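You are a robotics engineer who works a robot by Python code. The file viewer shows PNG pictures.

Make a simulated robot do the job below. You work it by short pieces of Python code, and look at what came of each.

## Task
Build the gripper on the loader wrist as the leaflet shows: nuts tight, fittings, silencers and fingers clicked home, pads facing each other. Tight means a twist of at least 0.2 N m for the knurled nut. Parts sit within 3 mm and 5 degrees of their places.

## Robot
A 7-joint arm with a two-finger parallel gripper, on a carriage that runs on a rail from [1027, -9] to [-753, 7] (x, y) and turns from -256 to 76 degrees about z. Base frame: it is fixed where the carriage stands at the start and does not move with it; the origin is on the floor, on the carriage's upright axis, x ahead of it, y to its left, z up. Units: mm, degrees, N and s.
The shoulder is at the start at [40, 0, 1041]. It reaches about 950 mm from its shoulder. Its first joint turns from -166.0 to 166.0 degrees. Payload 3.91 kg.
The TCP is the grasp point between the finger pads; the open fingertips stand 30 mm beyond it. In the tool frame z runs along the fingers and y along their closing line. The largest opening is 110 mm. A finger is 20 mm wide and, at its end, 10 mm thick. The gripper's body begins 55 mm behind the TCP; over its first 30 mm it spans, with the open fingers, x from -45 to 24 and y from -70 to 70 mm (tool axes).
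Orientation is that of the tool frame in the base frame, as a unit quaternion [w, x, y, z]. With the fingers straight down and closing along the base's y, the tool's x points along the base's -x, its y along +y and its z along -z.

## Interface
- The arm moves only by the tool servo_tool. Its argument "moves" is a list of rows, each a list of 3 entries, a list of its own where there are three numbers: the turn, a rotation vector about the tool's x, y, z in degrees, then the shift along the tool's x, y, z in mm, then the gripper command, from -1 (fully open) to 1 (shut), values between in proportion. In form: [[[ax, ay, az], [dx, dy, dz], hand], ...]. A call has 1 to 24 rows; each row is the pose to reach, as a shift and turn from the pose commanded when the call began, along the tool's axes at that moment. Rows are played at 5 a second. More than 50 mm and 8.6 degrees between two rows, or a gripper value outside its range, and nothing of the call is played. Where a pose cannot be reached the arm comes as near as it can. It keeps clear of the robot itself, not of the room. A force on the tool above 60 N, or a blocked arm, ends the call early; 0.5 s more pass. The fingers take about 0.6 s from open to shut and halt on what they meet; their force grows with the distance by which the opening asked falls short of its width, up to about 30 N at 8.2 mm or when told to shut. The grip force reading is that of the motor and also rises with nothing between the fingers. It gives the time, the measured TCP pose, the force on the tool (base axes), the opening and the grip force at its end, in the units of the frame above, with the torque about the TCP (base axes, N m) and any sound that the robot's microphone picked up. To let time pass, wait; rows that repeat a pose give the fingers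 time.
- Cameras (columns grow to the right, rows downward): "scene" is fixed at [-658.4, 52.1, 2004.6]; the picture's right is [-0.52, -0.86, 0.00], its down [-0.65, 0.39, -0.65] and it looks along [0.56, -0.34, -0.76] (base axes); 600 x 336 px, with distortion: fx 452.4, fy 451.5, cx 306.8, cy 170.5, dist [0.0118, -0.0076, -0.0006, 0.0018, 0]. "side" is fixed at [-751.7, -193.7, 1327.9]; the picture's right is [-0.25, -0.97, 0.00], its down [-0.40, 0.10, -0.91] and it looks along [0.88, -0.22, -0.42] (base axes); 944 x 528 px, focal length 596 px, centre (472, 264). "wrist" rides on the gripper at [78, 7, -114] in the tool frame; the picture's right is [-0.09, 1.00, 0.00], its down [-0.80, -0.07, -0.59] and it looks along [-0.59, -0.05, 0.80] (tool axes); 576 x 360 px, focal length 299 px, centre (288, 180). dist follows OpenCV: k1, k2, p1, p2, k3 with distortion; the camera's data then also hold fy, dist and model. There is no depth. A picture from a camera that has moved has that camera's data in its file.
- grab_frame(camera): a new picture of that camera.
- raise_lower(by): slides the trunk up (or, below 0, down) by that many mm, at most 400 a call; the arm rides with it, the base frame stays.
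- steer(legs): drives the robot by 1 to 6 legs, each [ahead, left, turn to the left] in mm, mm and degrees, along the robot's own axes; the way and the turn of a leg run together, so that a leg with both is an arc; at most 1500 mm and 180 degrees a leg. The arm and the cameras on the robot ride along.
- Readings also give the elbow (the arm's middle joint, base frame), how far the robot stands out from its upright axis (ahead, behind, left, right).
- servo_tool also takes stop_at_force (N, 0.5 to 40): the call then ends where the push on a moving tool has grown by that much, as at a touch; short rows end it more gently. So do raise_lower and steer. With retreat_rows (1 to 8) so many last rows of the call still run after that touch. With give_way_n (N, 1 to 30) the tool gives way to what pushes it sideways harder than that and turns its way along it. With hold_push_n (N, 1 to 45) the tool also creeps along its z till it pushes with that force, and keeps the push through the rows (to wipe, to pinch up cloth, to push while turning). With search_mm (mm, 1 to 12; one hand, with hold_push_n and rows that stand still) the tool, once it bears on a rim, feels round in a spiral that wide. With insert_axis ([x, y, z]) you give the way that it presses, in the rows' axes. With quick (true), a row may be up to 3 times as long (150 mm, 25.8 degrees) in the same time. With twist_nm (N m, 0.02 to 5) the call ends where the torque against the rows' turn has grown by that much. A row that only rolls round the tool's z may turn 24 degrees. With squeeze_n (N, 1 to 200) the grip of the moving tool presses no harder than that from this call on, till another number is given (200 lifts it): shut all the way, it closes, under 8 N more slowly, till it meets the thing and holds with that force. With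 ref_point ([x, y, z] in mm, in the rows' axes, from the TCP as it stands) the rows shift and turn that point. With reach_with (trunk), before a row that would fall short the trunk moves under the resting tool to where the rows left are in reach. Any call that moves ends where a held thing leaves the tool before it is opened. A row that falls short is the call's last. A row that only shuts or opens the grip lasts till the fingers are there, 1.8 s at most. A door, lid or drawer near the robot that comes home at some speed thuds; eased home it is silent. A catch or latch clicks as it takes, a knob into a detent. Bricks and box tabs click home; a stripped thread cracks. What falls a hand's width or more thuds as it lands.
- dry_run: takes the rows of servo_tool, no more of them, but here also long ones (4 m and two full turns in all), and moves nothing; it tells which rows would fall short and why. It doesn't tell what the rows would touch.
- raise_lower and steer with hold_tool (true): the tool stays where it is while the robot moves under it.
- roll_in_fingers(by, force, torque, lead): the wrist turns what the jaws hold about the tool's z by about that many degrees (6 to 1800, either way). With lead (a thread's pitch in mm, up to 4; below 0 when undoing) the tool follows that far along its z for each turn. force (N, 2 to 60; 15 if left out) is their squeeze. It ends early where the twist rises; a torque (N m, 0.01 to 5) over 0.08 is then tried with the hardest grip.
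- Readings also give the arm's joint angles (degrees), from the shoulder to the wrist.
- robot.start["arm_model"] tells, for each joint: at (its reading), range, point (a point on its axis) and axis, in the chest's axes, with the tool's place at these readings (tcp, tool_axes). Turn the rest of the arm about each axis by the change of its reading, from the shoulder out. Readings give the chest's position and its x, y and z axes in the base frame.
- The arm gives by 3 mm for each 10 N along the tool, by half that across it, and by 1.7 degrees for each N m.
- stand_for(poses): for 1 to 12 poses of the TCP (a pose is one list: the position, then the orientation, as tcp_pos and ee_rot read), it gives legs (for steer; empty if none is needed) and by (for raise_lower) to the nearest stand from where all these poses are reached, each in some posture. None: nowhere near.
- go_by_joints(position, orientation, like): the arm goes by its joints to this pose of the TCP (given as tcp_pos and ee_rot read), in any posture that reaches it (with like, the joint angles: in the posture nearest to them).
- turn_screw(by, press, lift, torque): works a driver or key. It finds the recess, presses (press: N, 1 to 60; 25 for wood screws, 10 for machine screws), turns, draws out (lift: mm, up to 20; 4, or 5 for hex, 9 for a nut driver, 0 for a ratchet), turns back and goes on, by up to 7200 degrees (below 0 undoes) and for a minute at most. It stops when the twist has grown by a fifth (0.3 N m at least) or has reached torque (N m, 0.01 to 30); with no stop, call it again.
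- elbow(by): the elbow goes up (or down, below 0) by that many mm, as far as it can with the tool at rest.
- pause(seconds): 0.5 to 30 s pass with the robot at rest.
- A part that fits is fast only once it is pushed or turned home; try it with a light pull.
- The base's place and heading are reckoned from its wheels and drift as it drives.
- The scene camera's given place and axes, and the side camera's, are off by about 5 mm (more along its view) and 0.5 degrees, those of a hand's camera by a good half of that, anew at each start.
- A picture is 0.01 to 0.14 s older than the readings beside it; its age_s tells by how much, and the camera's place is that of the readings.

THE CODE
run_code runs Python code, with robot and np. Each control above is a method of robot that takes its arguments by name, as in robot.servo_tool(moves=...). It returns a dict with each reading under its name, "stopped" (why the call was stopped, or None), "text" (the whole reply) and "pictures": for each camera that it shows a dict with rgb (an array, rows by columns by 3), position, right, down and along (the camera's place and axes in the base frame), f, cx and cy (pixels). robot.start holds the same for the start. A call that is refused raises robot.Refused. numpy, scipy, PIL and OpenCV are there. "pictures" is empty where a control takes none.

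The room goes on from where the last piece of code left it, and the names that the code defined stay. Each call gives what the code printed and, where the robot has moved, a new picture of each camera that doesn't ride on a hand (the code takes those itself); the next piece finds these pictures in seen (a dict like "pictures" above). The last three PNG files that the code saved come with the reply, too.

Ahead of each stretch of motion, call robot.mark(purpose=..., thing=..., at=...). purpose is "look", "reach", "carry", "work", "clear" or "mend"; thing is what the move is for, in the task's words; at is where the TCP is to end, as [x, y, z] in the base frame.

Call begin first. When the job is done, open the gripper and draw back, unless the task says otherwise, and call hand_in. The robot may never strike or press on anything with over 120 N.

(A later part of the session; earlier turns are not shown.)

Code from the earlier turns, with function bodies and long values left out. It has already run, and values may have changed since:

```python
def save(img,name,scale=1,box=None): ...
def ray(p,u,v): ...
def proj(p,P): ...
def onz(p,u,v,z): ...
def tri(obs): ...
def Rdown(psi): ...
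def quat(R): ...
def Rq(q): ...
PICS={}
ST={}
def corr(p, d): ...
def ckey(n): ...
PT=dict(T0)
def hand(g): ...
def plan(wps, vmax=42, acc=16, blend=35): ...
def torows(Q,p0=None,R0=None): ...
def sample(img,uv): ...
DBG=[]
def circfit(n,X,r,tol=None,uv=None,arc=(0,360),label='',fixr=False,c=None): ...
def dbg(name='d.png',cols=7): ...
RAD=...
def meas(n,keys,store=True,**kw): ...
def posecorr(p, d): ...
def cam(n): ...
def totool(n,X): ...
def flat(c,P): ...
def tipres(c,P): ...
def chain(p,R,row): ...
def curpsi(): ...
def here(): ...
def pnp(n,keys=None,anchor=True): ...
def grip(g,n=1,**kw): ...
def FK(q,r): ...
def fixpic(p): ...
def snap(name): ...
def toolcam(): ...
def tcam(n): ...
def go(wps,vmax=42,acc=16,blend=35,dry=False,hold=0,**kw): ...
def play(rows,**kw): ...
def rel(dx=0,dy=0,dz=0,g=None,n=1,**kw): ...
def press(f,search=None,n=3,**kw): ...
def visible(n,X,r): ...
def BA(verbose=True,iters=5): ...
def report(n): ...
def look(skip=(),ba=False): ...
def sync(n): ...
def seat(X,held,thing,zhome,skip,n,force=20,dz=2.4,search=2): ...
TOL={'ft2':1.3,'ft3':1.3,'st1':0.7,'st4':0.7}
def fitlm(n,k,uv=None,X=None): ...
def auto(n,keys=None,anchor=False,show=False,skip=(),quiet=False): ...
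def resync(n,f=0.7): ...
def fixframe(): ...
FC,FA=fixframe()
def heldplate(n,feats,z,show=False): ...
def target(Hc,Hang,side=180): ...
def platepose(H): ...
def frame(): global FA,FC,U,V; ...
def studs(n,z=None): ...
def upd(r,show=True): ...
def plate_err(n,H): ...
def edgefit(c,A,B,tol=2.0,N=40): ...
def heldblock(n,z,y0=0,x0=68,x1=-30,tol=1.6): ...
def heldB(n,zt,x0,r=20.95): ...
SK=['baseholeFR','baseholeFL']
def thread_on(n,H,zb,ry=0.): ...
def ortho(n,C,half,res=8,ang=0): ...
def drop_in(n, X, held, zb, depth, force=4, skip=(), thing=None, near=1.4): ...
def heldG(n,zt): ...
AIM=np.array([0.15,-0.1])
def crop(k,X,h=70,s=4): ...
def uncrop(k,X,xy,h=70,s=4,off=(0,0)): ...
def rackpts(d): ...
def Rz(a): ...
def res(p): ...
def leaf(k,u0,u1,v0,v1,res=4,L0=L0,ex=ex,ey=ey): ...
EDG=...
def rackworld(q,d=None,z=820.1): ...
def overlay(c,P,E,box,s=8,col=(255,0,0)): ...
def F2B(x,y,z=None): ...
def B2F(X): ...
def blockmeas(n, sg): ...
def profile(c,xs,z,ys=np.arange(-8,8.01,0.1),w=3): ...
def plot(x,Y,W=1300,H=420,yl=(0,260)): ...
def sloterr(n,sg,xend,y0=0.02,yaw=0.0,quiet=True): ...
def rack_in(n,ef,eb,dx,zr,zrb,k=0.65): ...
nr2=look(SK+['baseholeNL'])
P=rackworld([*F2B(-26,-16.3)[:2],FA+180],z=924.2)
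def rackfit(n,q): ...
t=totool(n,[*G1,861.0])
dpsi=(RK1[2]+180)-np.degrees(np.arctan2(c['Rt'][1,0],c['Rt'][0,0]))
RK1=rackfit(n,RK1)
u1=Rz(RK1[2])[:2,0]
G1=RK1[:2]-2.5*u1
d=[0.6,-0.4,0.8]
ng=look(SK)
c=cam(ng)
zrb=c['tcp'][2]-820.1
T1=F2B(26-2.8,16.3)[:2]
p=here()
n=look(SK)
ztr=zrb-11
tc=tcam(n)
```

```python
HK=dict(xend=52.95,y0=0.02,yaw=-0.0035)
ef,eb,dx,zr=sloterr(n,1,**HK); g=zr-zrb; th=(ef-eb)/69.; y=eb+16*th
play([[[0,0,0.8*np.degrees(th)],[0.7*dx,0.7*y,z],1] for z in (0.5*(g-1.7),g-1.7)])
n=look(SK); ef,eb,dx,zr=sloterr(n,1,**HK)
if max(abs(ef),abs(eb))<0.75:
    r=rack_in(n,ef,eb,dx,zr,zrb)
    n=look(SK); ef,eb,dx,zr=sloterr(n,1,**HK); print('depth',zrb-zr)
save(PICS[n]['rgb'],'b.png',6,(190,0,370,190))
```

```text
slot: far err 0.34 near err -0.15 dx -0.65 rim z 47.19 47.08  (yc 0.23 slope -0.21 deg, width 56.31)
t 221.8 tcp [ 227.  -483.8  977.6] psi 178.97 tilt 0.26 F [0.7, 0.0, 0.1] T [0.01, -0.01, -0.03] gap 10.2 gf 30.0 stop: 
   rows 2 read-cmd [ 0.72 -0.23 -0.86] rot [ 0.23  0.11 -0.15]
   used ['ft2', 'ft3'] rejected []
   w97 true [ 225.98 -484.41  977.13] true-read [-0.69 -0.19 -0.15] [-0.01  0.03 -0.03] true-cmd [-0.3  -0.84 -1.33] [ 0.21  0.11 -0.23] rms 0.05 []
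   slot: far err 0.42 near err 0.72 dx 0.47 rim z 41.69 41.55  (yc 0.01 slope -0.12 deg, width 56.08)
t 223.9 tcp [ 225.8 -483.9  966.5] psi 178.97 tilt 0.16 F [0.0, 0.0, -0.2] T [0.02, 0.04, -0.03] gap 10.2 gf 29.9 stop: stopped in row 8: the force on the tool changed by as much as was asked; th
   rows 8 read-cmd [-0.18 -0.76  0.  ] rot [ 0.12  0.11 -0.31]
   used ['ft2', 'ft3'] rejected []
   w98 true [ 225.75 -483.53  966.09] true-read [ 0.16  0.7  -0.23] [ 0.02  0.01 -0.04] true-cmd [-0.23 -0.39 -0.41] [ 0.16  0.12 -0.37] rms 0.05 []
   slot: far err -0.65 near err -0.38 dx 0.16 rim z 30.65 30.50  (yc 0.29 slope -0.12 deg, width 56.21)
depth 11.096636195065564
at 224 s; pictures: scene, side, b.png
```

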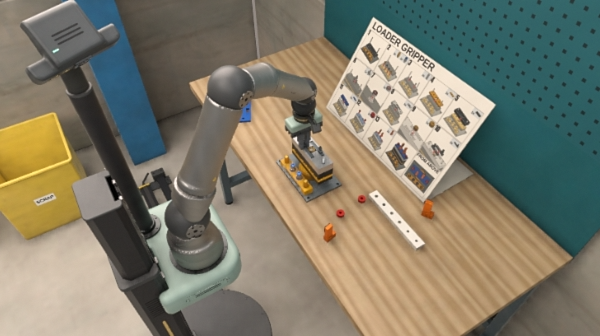

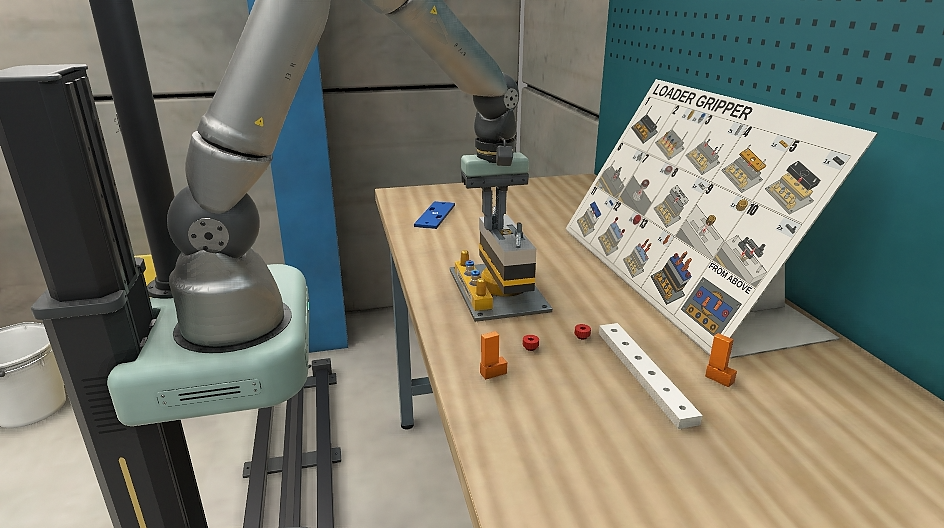

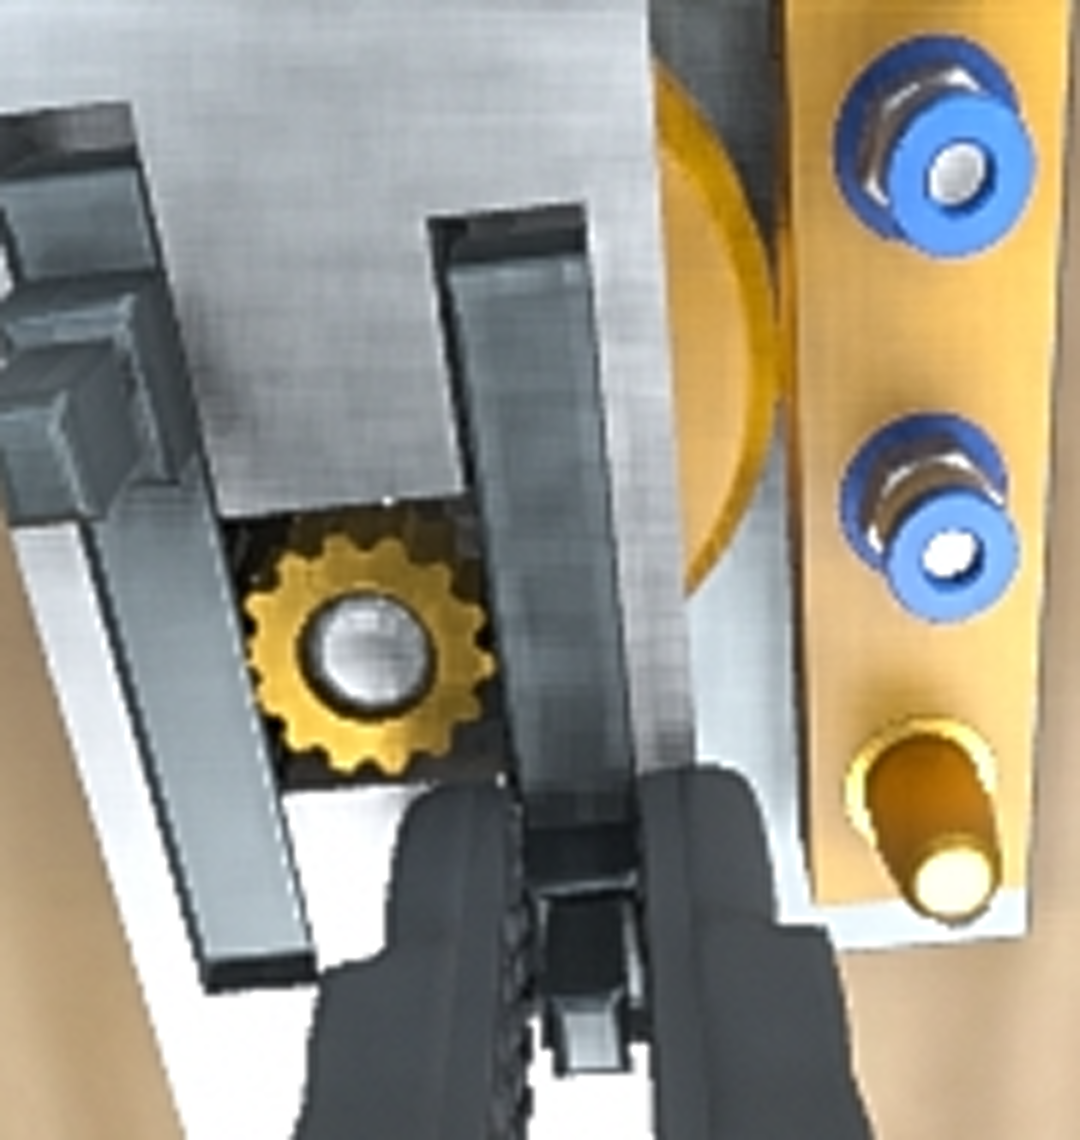

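```python
print(AIM, PT['blu_h1'],PT['blu_h2'], RAD, TOL)
resync(n,0.6)
robot.mark(purpose='clear',thing='rack',at=[225.7,-483.5,998.])
play([[[0,0,0],[0,0,0],hand(17)],[[0,0,0],[0,0,-2],hand(20)],[[0,0,0],[0,0,-14],hand(22)],[[0,0,0],[0,0,-34],hand(26)]])
nr1=look(SK); resync(nr1,0.6)
P=rackworld([*F2B(26,16.3)[:2],FA],z=924.2)
save(overlay(cam(nr1),P,EDG,(205,10,325,170),6),'b.png')
BC=(np.array(PT['blu_h1'])+np.array(PT['blu_h2']))/2; d=np.array(PT['blu_h2'])-np.array(PT['blu_h1']); bpsi=np.degrees(np.arctan2(d[1],d[0])); print(BC,bpsi)
wp=[(260,-480,1016,177,36),(BC[0]-50,BC[1]-4,975,bpsi+3,74),(BC[0],BC[1],925,bpsi,74),(BC[0],BC[1],880,bpsi,74,30)]
go(wp,dry=True)
```

```text
[ 0.15 -0.1 ] [ 694.87 -484.24  828.34] [ 565.77 -417.6   828.33] {'port1': 4.37, 'port4': 4.37, 'port2': 10.85, 'port3': 10.85, 'dowelholeA': 5.3, 'dowelholeB': 5.3, 'blk_h1': 4.5, 'blk_h2': 4.5, 'gry_h1': 4.3, 'gry_h2': 4.3, 'nut1': 4.35, 'nut2': 4.35, 'fit1': 7.8, 'fit2': 8.0, 'baseholeNL': 5, 'baseholeNR': 5, 'wh1': 5.1, 'wh6': 4.25, 'dowel1': 3.9, 'dowel2': 3.9, 'yel_c': 13.8, 'yel_h1': 4.35, 'yel_h2': 4.4, 'studA_top': 3.3, 'studB_top': 3.25, 'sil1': 4.9, 'sil2': 5.0, 'baseholeFL': 4.95, 'yel_d2': 5.22, 'ft2': 8.0, 'ft3': 8.0, 'st1': 5.0, 'st4': 5.0, 'pinion': 6.2, 'baseholeFR': 4.95, 'bearing': 6.8, 'yel_d1': 5.22, 'blk_c': 20.95, 'y2_c': 13.8, 'y2_d1': 5.2, 'y2_d2': 5.2, 'rotor': 4.8, 'shaft': 4.75} {'ft2': 1.3, 'ft3': 1.3, 'st1': 0.7, 'st4': 0.7, 'blk_c': 2.0, 'yel_c': 2.0, 'y2_c': 2.0, 'rotor': 1.2, 'shaft': 1.1}
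t 225.3 tcp [ 226.5 -483.5  999.9] psi 179.43 tilt 0.11 F [-0.1, -1.1, 0.4] T [0.02, 0.0, 0.0] gap 25.9 gf 0.1 stop: 
   rows 4 read-cmd [ 0.62 -0.07 -0.35] rot [ 0.02 -0.07  0.37]
   used ['ft2', 'ft3'] rejected []
   w99 true [ 226.15 -483.7   999.9 ] true-read [-0.62  0.03 -0.53] [-0.01  0.04 -0.  ] true-cmd [ 0.27 -0.26 -0.36] [ 0.07 -0.02  0.35] rms 0.05 []
[ 630.32 -450.92  828.33] 152.69301927830332
14 rows
[[ 233.  -482.9 1003.3  178.8   28. ]
 [ 254.1 -480.7 1012.3  177.4   34. ]
 [ 291.4 -477.5 1012.   174.9   39.7]
 [ 332.8 -474.3 1006.7  172.2   44.6]
 [ 374.2 -471.1 1001.4  169.4   49.5]
 [ 415.6 -467.8  996.1  166.7   54.5]
 [ 457.  -464.6  990.8  163.9   59.4]
 [ 498.4 -461.3  985.5  161.1   64.3]
 [ 539.8 -458.1  980.2  158.4   69.2]
 [ 579.8 -454.9  969.5  155.8   73.2]
 [ 612.  -452.4  943.3  153.8   74. ]
 [ 629.9 -451.   911.8  152.7   74. ]
 [ 630.3 -450.9  887.9  152.7   74. ]
 [ 630.3 -450.9  880.   152.7   74. ]]
every row is in reach
at 225 s; pictures: scene, side, b.png
```

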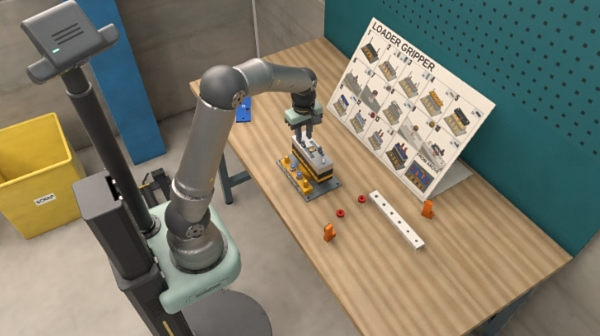

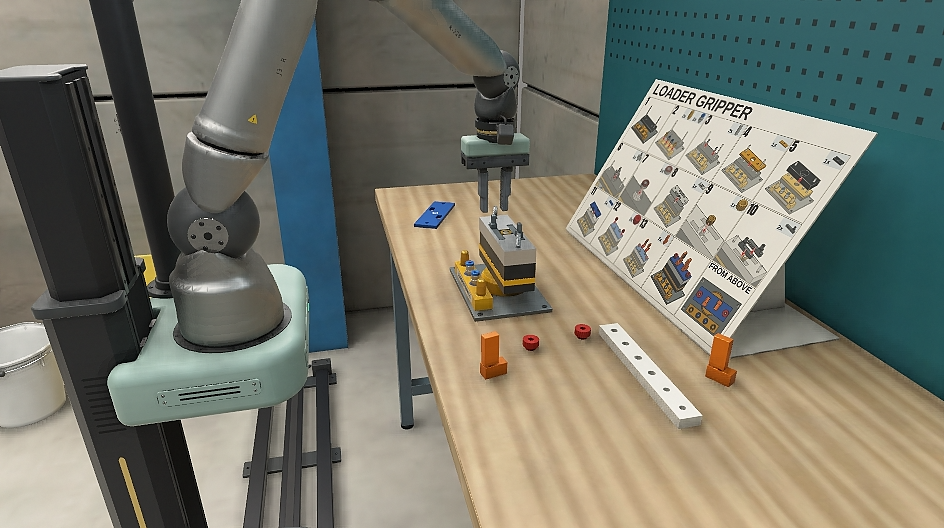

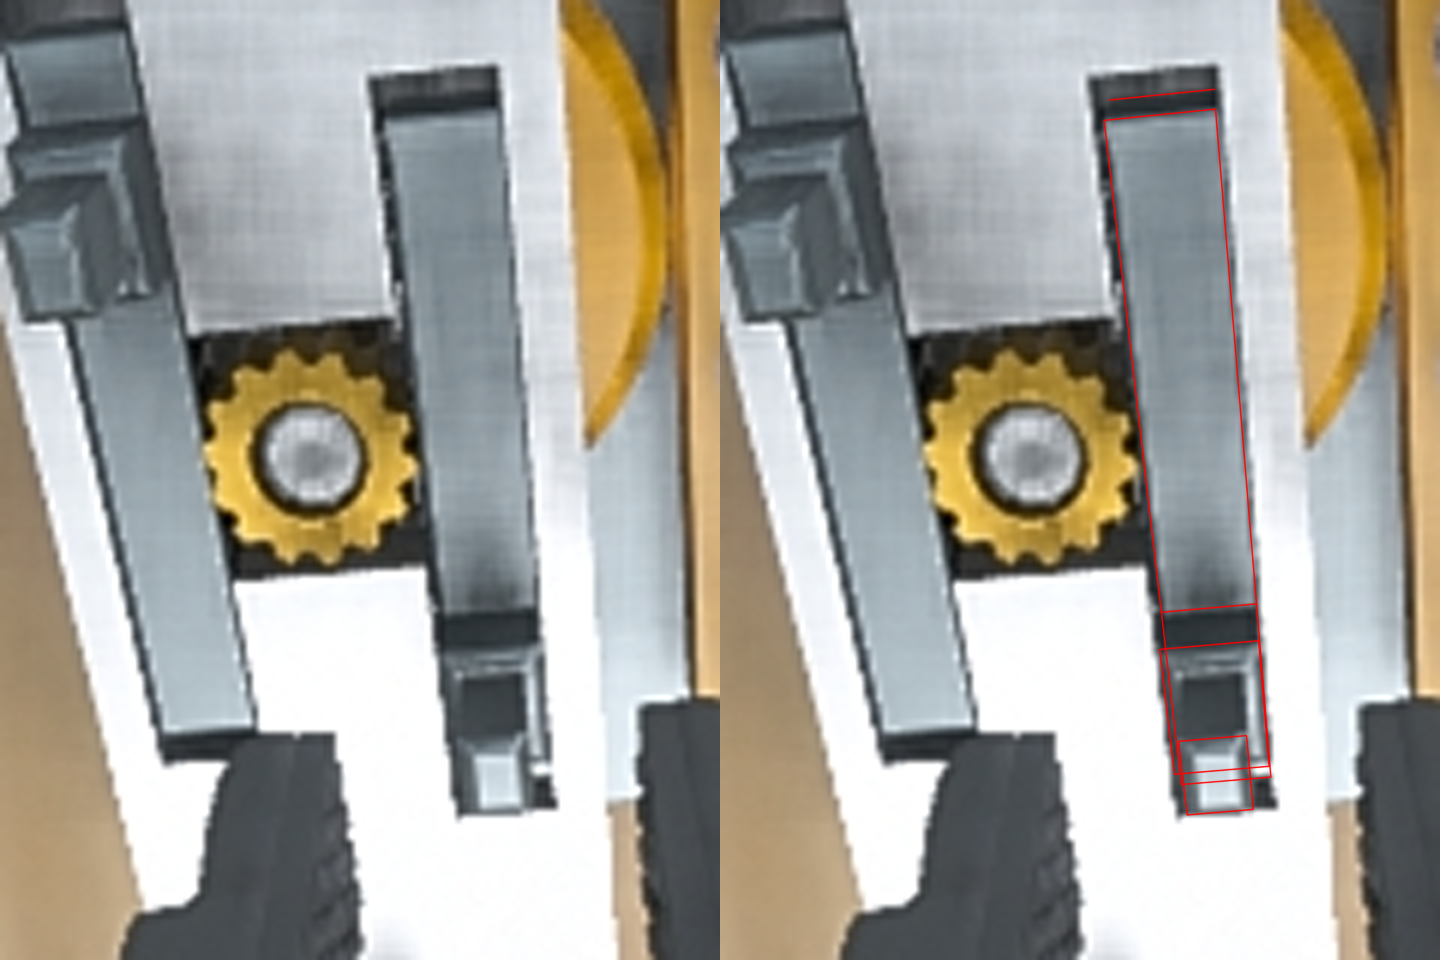

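```python
robot.mark(purpose='reach',thing='blue cover',at=[float(BC[0]),float(BC[1]),850.5])
go(wp)
n=look(SK)
save(PICS[n]['rgb'],'a.png',2.5)
save(ortho(n,[BC[0],BC[1],828.1],(95,40),8,bpsi),'b.png')
```

```text
t 228.6 tcp [ 632.3 -451.2  879.6] psi 152.93 tilt 0.11 F [0.5, -0.1, -0.4] T [0.01, -0.02, 0.01] gap 73.1 gf 0.1 stop: 
   rows 14 read-cmd [ 1.98 -0.28 -0.4 ] rot [ 0.11 -0.03  0.24]
   used [] rejected []
at 229 s; pictures: scene, side, a.png, b.png
```

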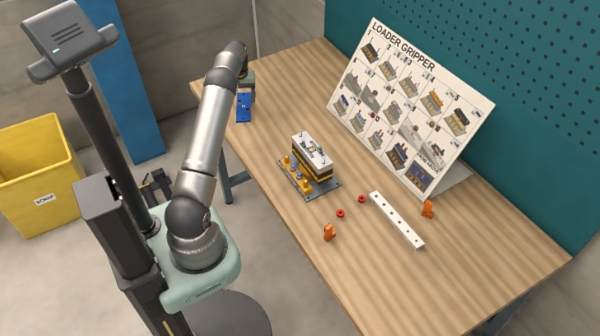

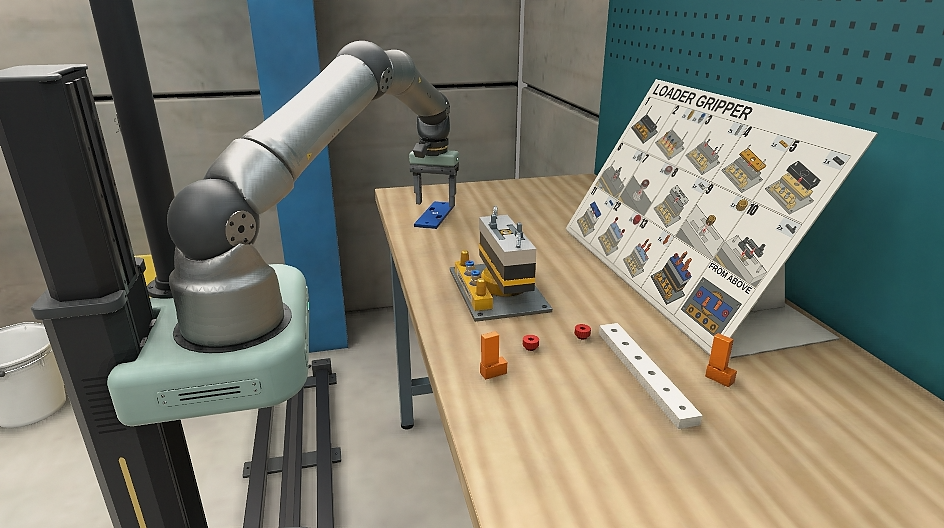

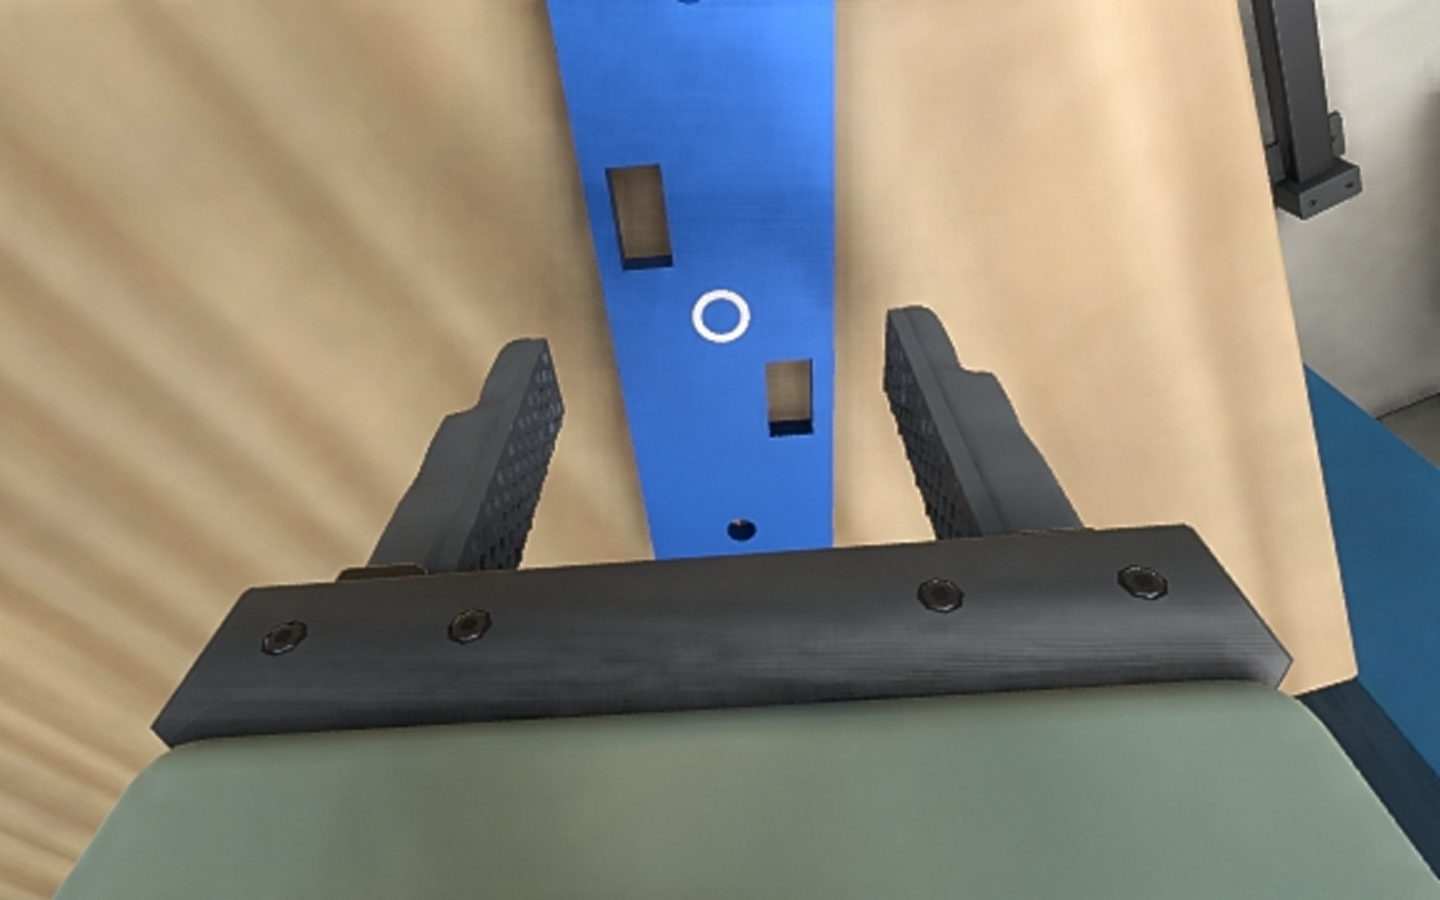

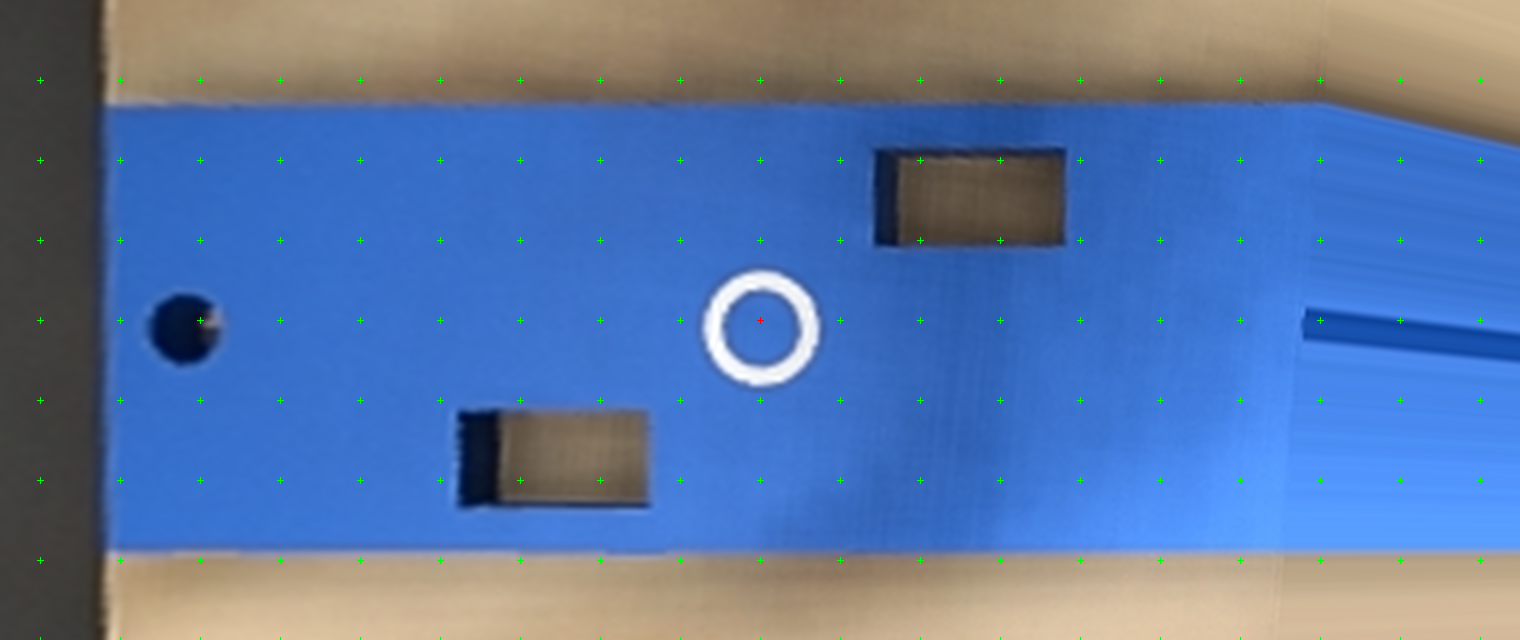

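```python
def coverfit(n,C,psi,z=828.1):
    c=cam(n); u=Rz(psi)[:,0]; v=Rz(psi)[:,1]; C=np.r_[C[:2],z]
    X,r,uv,e=circfit(n,C,7.2,tol=1.2); H,rh,uv,eh=circfit(n,X-72*u,4.4,tol=1.2); DBG.clear()
    L=edgefit(c,X+60*u+28*v,X+12*u+28*v,1.5); R_=edgefit(c,X+60*u-28*v,X+12*u-28*v,1.5)
    A=(L[0]+R_[0])/2; ang=np.degrees(np.arctan2(*(A-H)[1::-1]))
    print('   ring',X.round(2),'r %.2f e %.2f hole'%(r,e),H.round(2),'r %.2f dist %.2f width %.2f ang %.2f'%(rh,np.linalg.norm(X-H),np.linalg.norm(L[0]-R_[0]),ang)); return X,ang
X,bpsi=coverfit(n,BC+Rz(bpsi)@[0.15,-0.95,0],bpsi); BC=X
t=totool(n,[*BC[:2],851.0]); c=cam(n); dpsi=bpsi-np.degrees(np.arctan2(c['Rt'][1,0],c['Rt'][0,0])); print(t,dpsi)
play([[[0,0,-dpsi*k],[0.85*t[0]*k,0.85*t[1]*k,z],hand(g)] for k,z,g in ((0.5,6,72),(0.9,16,69),(1,t[2]-5,66),(1,t[2]-2.2,66))])
n=look(SK); X,a=coverfit(n,BC,bpsi); print(cam(n)['tcp'],totool(n,[*X[:2],851.0]))
```

```text
ring [ 630.63 -449.89  828.1 ] r 7.09 e 0.05 hole [ 694.72 -482.89  828.1 ] r 4.33 dist 72.08 width 56.17 ang 152.78
[ 0.5   0.87 28.59] -0.10315080252684083
t 229.8 tcp [ 630.1 -448.8  854.3] psi 152.46 tilt 0.16 F [-0.5, -0.9, 0.1] T [-0.02, 0.0, -0.02] gap 65.6 gf 0.0 stop: 
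   rows 4 read-cmd [-0.18  1.27  0.69] rot [ 0.08 -0.14 -0.13]
   used [] rejected []
   ring [ 629.36 -449.48  828.1 ] r 7.03 e 0.04 hole [ 693.67 -483.5   828.1 ] r 4.50 dist 72.75 width 55.83 ang 152.44
[ 629.5  -449.12  854.09] [-0.04 -0.39  3.09]
at 230 s; pictures: scene, side
```

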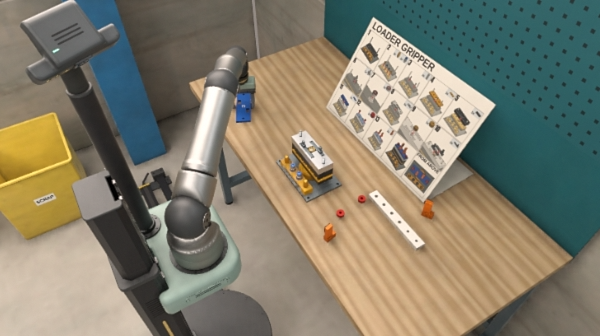

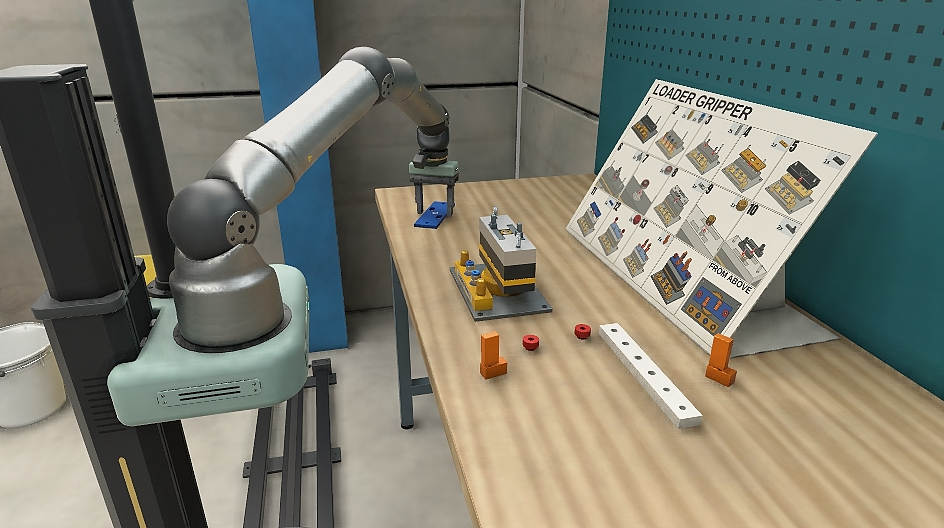

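```python
BC=X
r=play([[[0,0,0],[0,-0.3,z],hand(g)] for z,g in ((1.8,63),(3.5,61))],stop_at_force=3)
play([[[0,0,0],[0,0,0],1]]*3)
ng=look(SK); X,a=coverfit(ng,BC,bpsi); print(cam(ng)['tcp'])
zc=cam(ng)['tcp'][2]-828.1
for z in (zc-0.7,zc,zc+0.7):
    H=heldplate(ng,[(0,0,7.1,1.5),(-72,0,4.35,1.5)],z); heldblock(ng,z,0,64,14)
save(PICS[ng]['rgb'],'a.png',2.5)
```

```text
t 230.8 tcp [ 630.4 -450.8  851.1] psi 152.46 tilt 0.16 F [-0.5, 0.3, 0.1] T [0.03, 0.02, 0.0] gap 61.5 gf 0.0 stop: 
   rows 2 read-cmd [ 0.26 -0.46  0.99] rot [ 0.08 -0.14 -0.13]
t 231.8 tcp [ 630.4 -450.9  851.1] psi 152.46 tilt 0.16 F [0.1, -0.4, 0.0] T [0.06, 0.13, 0.03] gap 55.2 gf 29.7 stop: 
   | mean force: [-0.02, -0.05, 0.25]
   rows 3 read-cmd [ 0.26 -0.56  0.99] rot [ 0.08 -0.14 -0.13]
   used [] rejected []
   ring [ 630.32 -450.52  828.1 ] r 7.04 e 0.04 hole [ 693.62 -483.83  828.1 ] r 4.35 dist 71.53 width 56.17 ang 152.44
[ 630.41 -450.76  850.96]
   held [ 0.64  0.14 22.16] r 7.00 e 0.03
   held [-70.59   0.3   22.16] r 4.60 e 0.36
   edges: width 56.01 55.54  y0 0.06 yaw -0.26  e 0.05 0.06
   held [ 0.23  0.1  22.86] r 7.04 e 0.03
   held [-71.82   0.96  22.86] r 3.93 e 0.30
   edges: width 56.29 55.82  y0 0.01 yaw -0.26  e 0.05 0.06
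   held [-0.19  0.07 23.56] r 7.07 e 0.03
   held [-71.93  -0.16  23.56] r 4.35 e 0.27
   edges: width 56.56 56.08  y0 -0.02 yaw -0.26  e 0.04 0.06
at 232 s; pictures: scene, side, a.png
```

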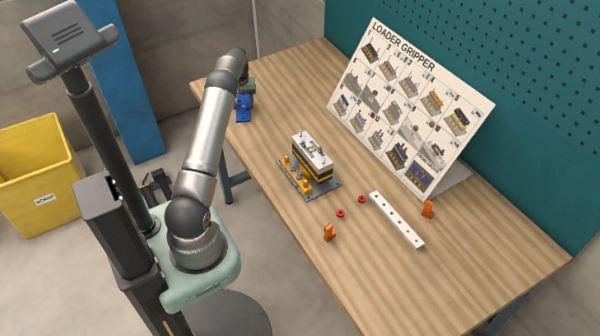

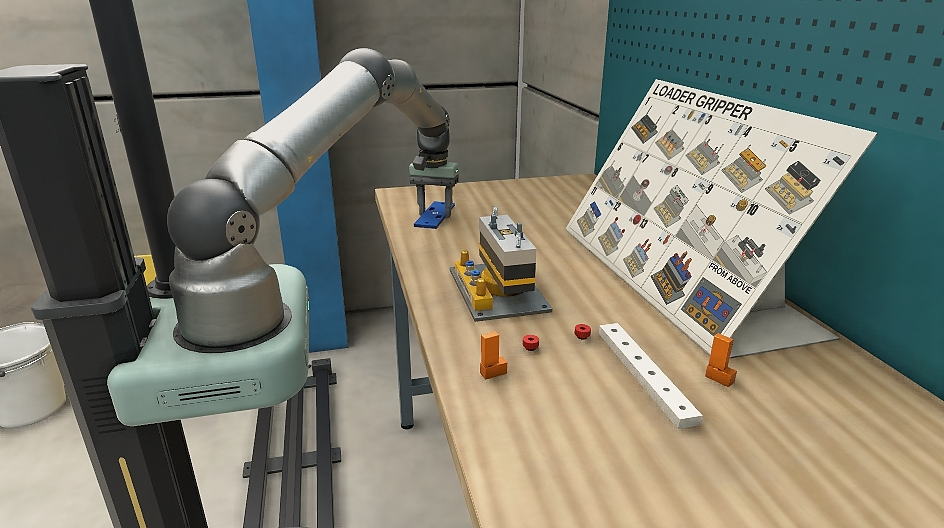

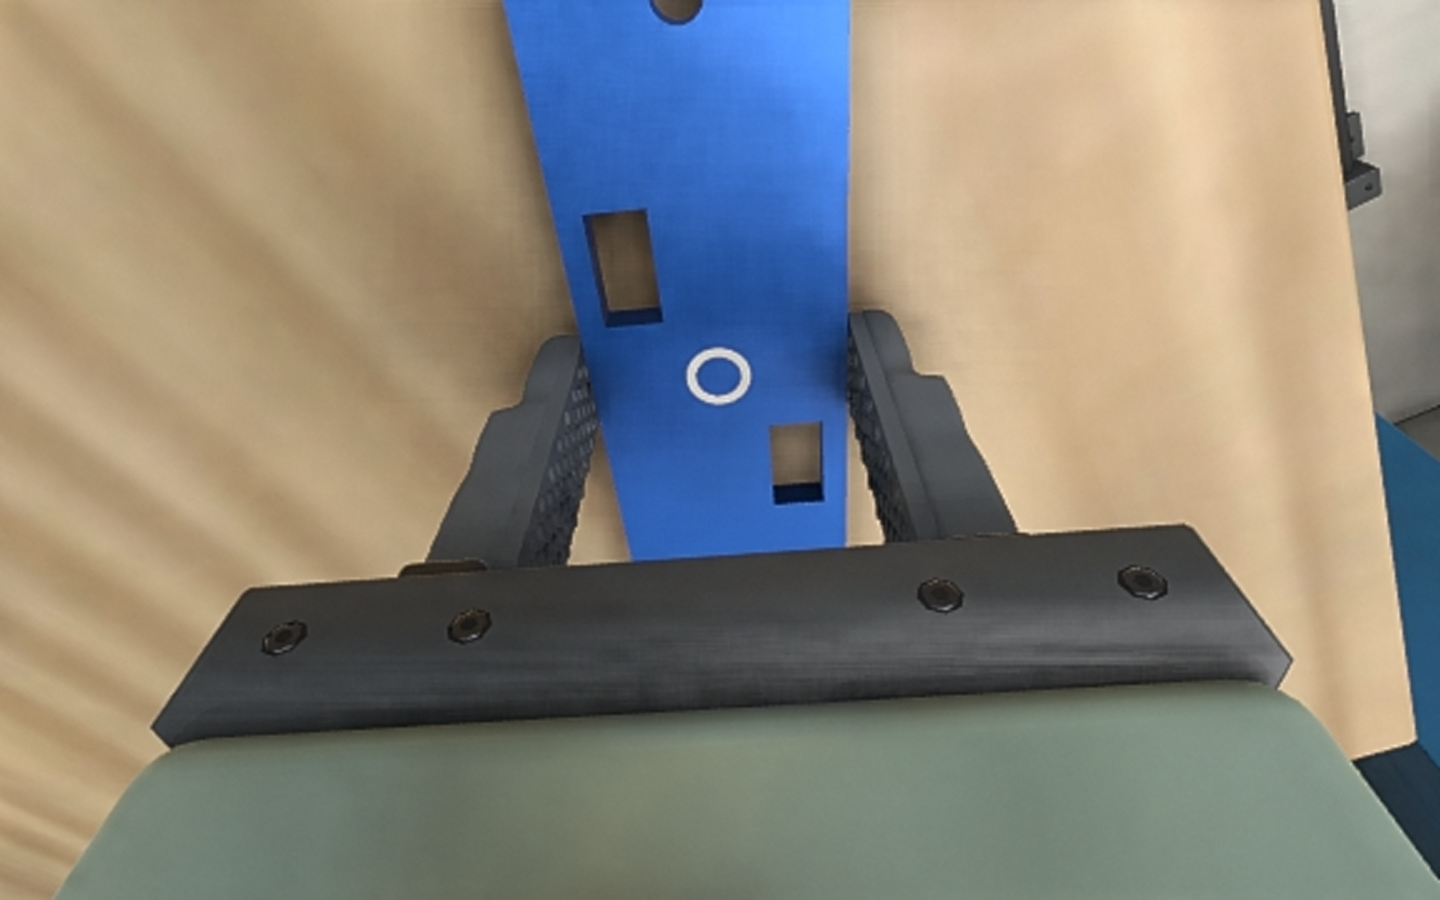

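```python
zc=22.8; zb=zc+8
Hc=np.array([0.25,0.08]); Hang=-0.26
x,y,psi=target(Hc,Hang); print(x,y,psi)
robot.mark(purpose='carry',thing='blue cover',at=[float(x),float(y),966.5])
p=here()
go([(p[0],p[1],876,None,0,12),(540,-462,985,158,0),(380,-485,1010,172,0),(x,y,1008,psi,0),(x,y,959+5+zb,psi,0,10)],vmax=32,acc=12,blend=25)
n=look(SK)
def heldcover(n,z):
    tc=tcam(n); X,r,uv,e=circfit(n,[0.25,0.08,z],7.05,tol=1.3,c=tc)
    Hh,rh,uv,eh=circfit(n,[X[0]+72,-0.3,z],4.35,tol=1.2,arc=(80,280),fixr=True,c=tc); DBG.clear()
    y0,s=heldblock(n,z,0,64,14)
    print('   ring',X.round(2),'r %.2f e %.2f hole'%(r,e),Hh.round(2),'e %.2f'%eh); return X,Hh,y0,s
heldcover(ng,zc); heldcover(n,zc)
save(PICS[n]['rgb'],'a.png',2.5)
print(studs(n))
```

```text
202.7111727796899 -499.90640680926447 179.18585206688115
t 236.3 tcp [ 203.1 -499.7  995.4] psi 178.97 tilt 0.34 F [0.5, 0.2, -1.7] T [0.0, 0.02, 0.0] gap 55.2 gf 29.8 stop: 
   rows 20 read-cmd [0.39 0.21 0.6 ] rot [ 0.34 -0.   -0.22]
   used ['ft2', 'ft3'] rejected []
   w103 true [ 202.75 -499.94  994.51] true-read [ 0.35  0.15 -0.55] [-0.01 -0.    0.02] true-cmd [ 0.04 -0.04 -0.29] [ 0.31 -0.05 -0.19] rms 0.09 []
   edges: width 56.27 55.79  y0 0.02 yaw -0.26  e 0.05 0.06
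   ring [ 0.26  0.11 22.8 ] r 7.04 e 0.03 hole [72.16 -0.29 22.8 ] e 0.05
   edges: width 56.02 55.83  y0 -0.02 yaw -0.16  e 0.07 0.06
   ring [ 0.22  0.12 22.8 ] r 6.99 e 0.03 hole [73.05  0.12 22.8 ] e 0.18
[[ 72.31  -0.65  35.45]
 [  0.31  -0.08  35.51]
 [-71.68   0.49  35.57]]
at 236 s; pictures: scene, side, a.png
```

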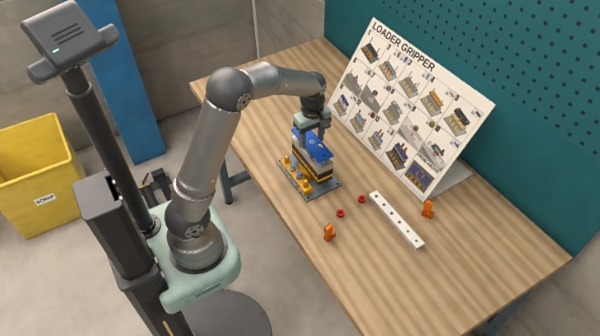

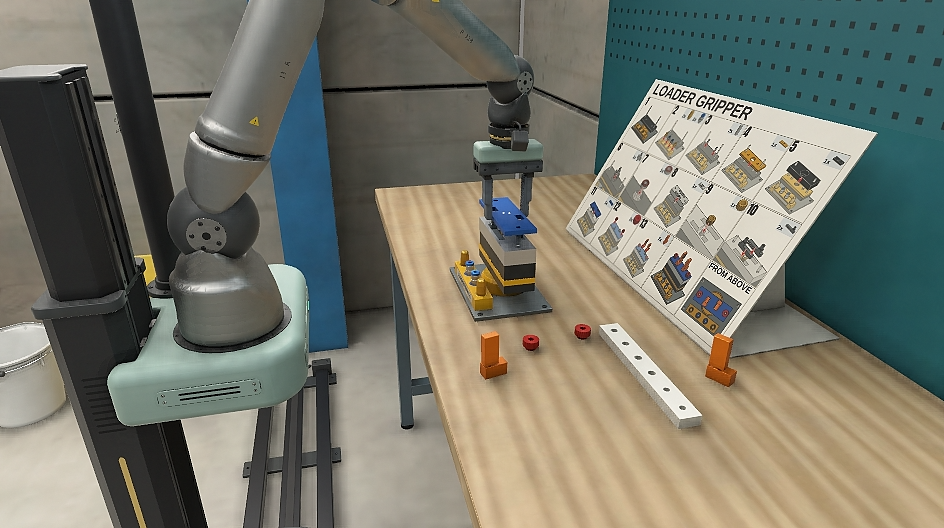

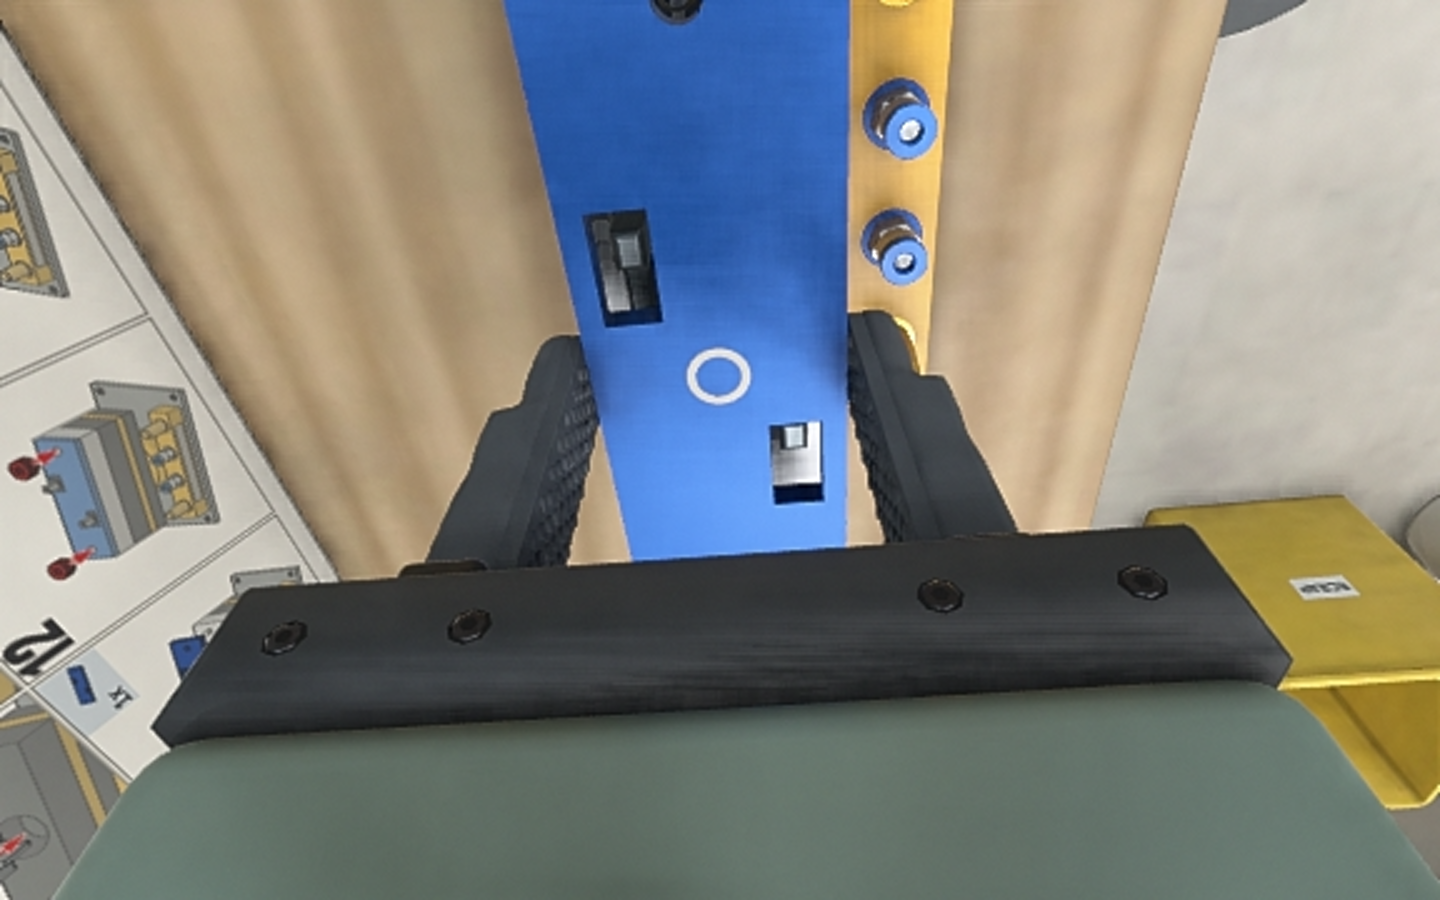

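```python
H=np.array([[72.2,-0.25],[0.22,0.1],[-71.78,0.43]])
r,n=thread_on(n,H,zb)
print(cam(n)['tcp'], 'bottom z',cam(n)['tcp'][2]-zb)
heldcover(n,zc)
save(PICS[n]['rgb'],'a.png',4,(170,0,400,230))
```

```text
plate err [ 0.1  -0.17] yaw -0.18 stud z [35.45 35.51 35.57]
t 236.9 tcp [ 203.1 -499.5  990.1] psi 178.97 tilt 0.34 F [0.5, 0.1, -1.2] T [0.02, -0.04, 0.0] gap 55.2 gf 29.5 stop: 
   rows 2 read-cmd [ 0.35  0.46 -1.29] rot [ 0.34 -0.   -0.36]
   used ['ft2', 'ft3'] rejected []
   w104 true [ 203.29 -499.76  990.66] true-read [-0.32  0.12  0.23] [0.01 0.   0.01] true-cmd [ 0.55  0.2  -0.73] [ 0.31 -0.   -0.38] rms 0.04 []
   plate err [ 0.61 -0.34] yaw -0.22 stud z [31.66 31.66 31.66]
t 238.4 tcp [ 203.9 -500.3  985.8] psi 179.43 tilt 0.36 F [0.2, -0.5, -1.7] T [0.02, -0.02, 0.03] gap 55.2 gf 29.7 stop: 
   rows 6 read-cmd [ 1.41 -0.21 -0.39] rot [ 0.34  0.11 -0.04]
   used ['ft2', 'ft3'] rejected []
   w105 true [ 203.14 -500.26  986.55] true-read [-0.13  0.21 -0.03] [0.01 0.01 0.01] true-cmd [ 0.65 -0.17  0.36] [ 0.36  0.07 -0.  ] rms 0.00 []
   plate err [0.44 0.17] yaw 0.29 stud z [27.65 27.55 27.46]
[ 203.14 -500.26  986.55] bottom z 955.7516566736414
   edges: width 56.69 56.42  y0 0.27 yaw -0.11  e 0.07 0.09
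   ring [ 0.21  0.13 22.8 ] r 6.99 e 0.04 hole [72.17 -0.34 22.8 ] e 0.08
at 238 s; pictures: scene, side, a.png
```

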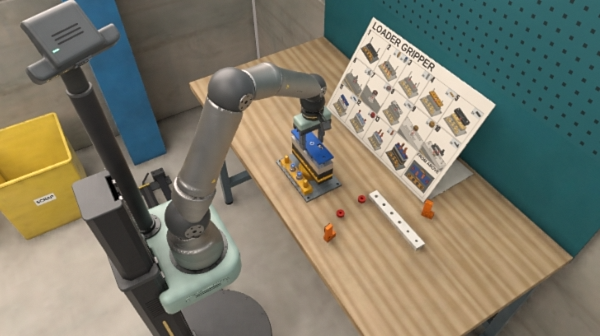

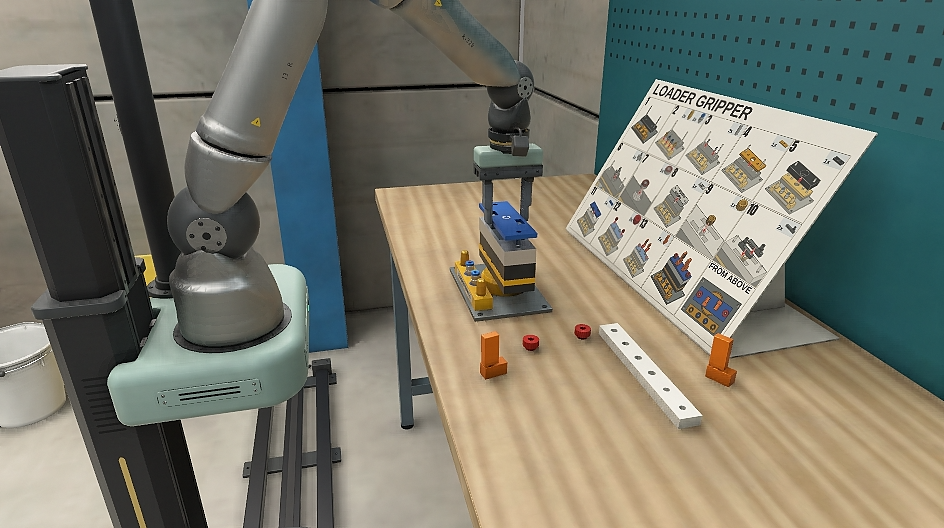

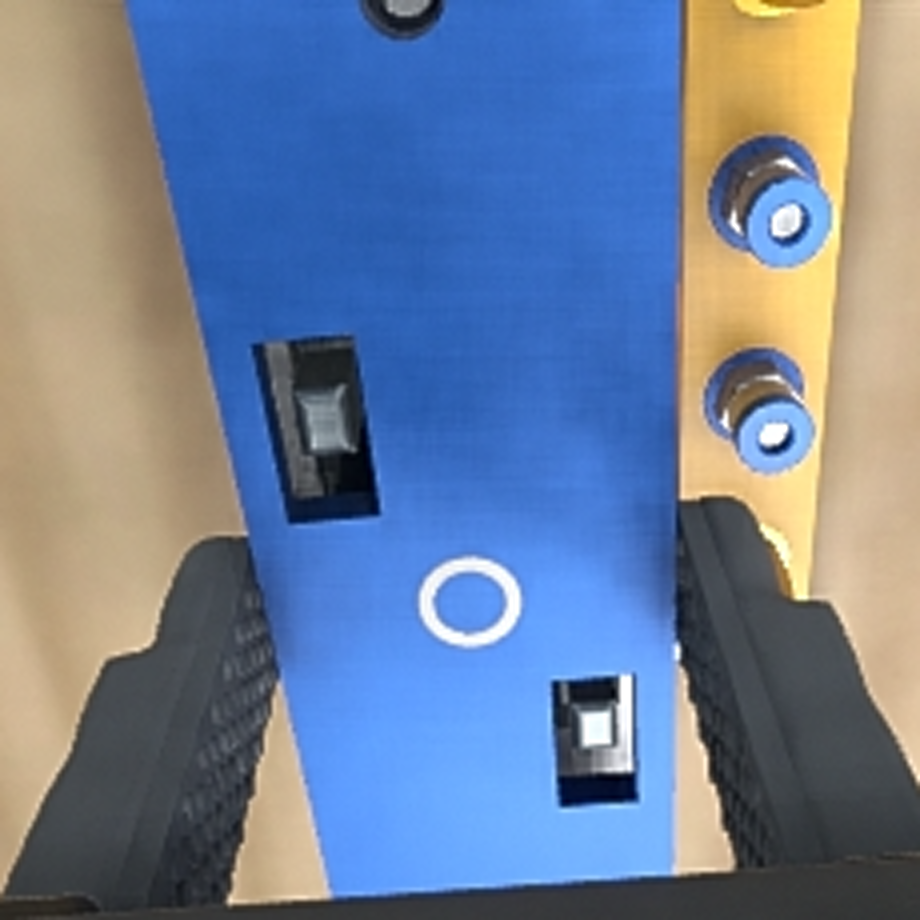

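```python
D=cam(n)['tcp'][2]-zb-935.55; print(D)
zz=[2,5,8,10,11.5,13,15.5,D-2.2,D-1,D+0.2,D+1.4,D+2.6,D+3.8]
r=play([[[0,0,0.05],[0.15,0.1,z],1] for z in zz],stop_at_force=5)
n=look(SK); plate_err(n,H); print(cam(n)['tcp'], 'bottom z',cam(n)['tcp'][2]-zb)
heldcover(n,zc)
save(PICS[n]['rgb'],'a.png',4,(170,0,400,230))
```

```text
20.201656673641423
t 241.5 tcp [ 200.9 -500.   966.9] psi 179.43 tilt 0.11 F [-0.5, -0.3, 0.4] T [-0.07, -0.13, -0.02] gap 55.2 gf 30.5 stop: stopped in row 13: the force on the tool changed by as much as was asked; t
   rows 13 read-cmd [-1.44 -0.01  0.  ] rot [ 0.11 -0.    0.01]
   used ['ft2', 'ft3'] rejected []
   w106 true [ 201.8  -499.72  967.16] true-read [0.76 0.01 0.08] [ 0.   -0.01 -0.05] true-cmd [-0.54  0.27  0.26] [ 0.15 -0.07 -0.09] rms 0.04 []
   plate err [-0.86 -0.21] yaw 0.15 stud z [8.07 8.16 8.25]
[ 201.8  -499.72  967.16] bottom z 936.357953802967
   edges: width 56.19 55.83  y0 -0.05 yaw -0.06  e 0.07 0.09
   ring [ 0.22  0.12 22.8 ] r 6.98 e 0.03 hole [70.87 -1.32 22.8 ] e 0.15
at 242 s; pictures: scene, side, a.png
```

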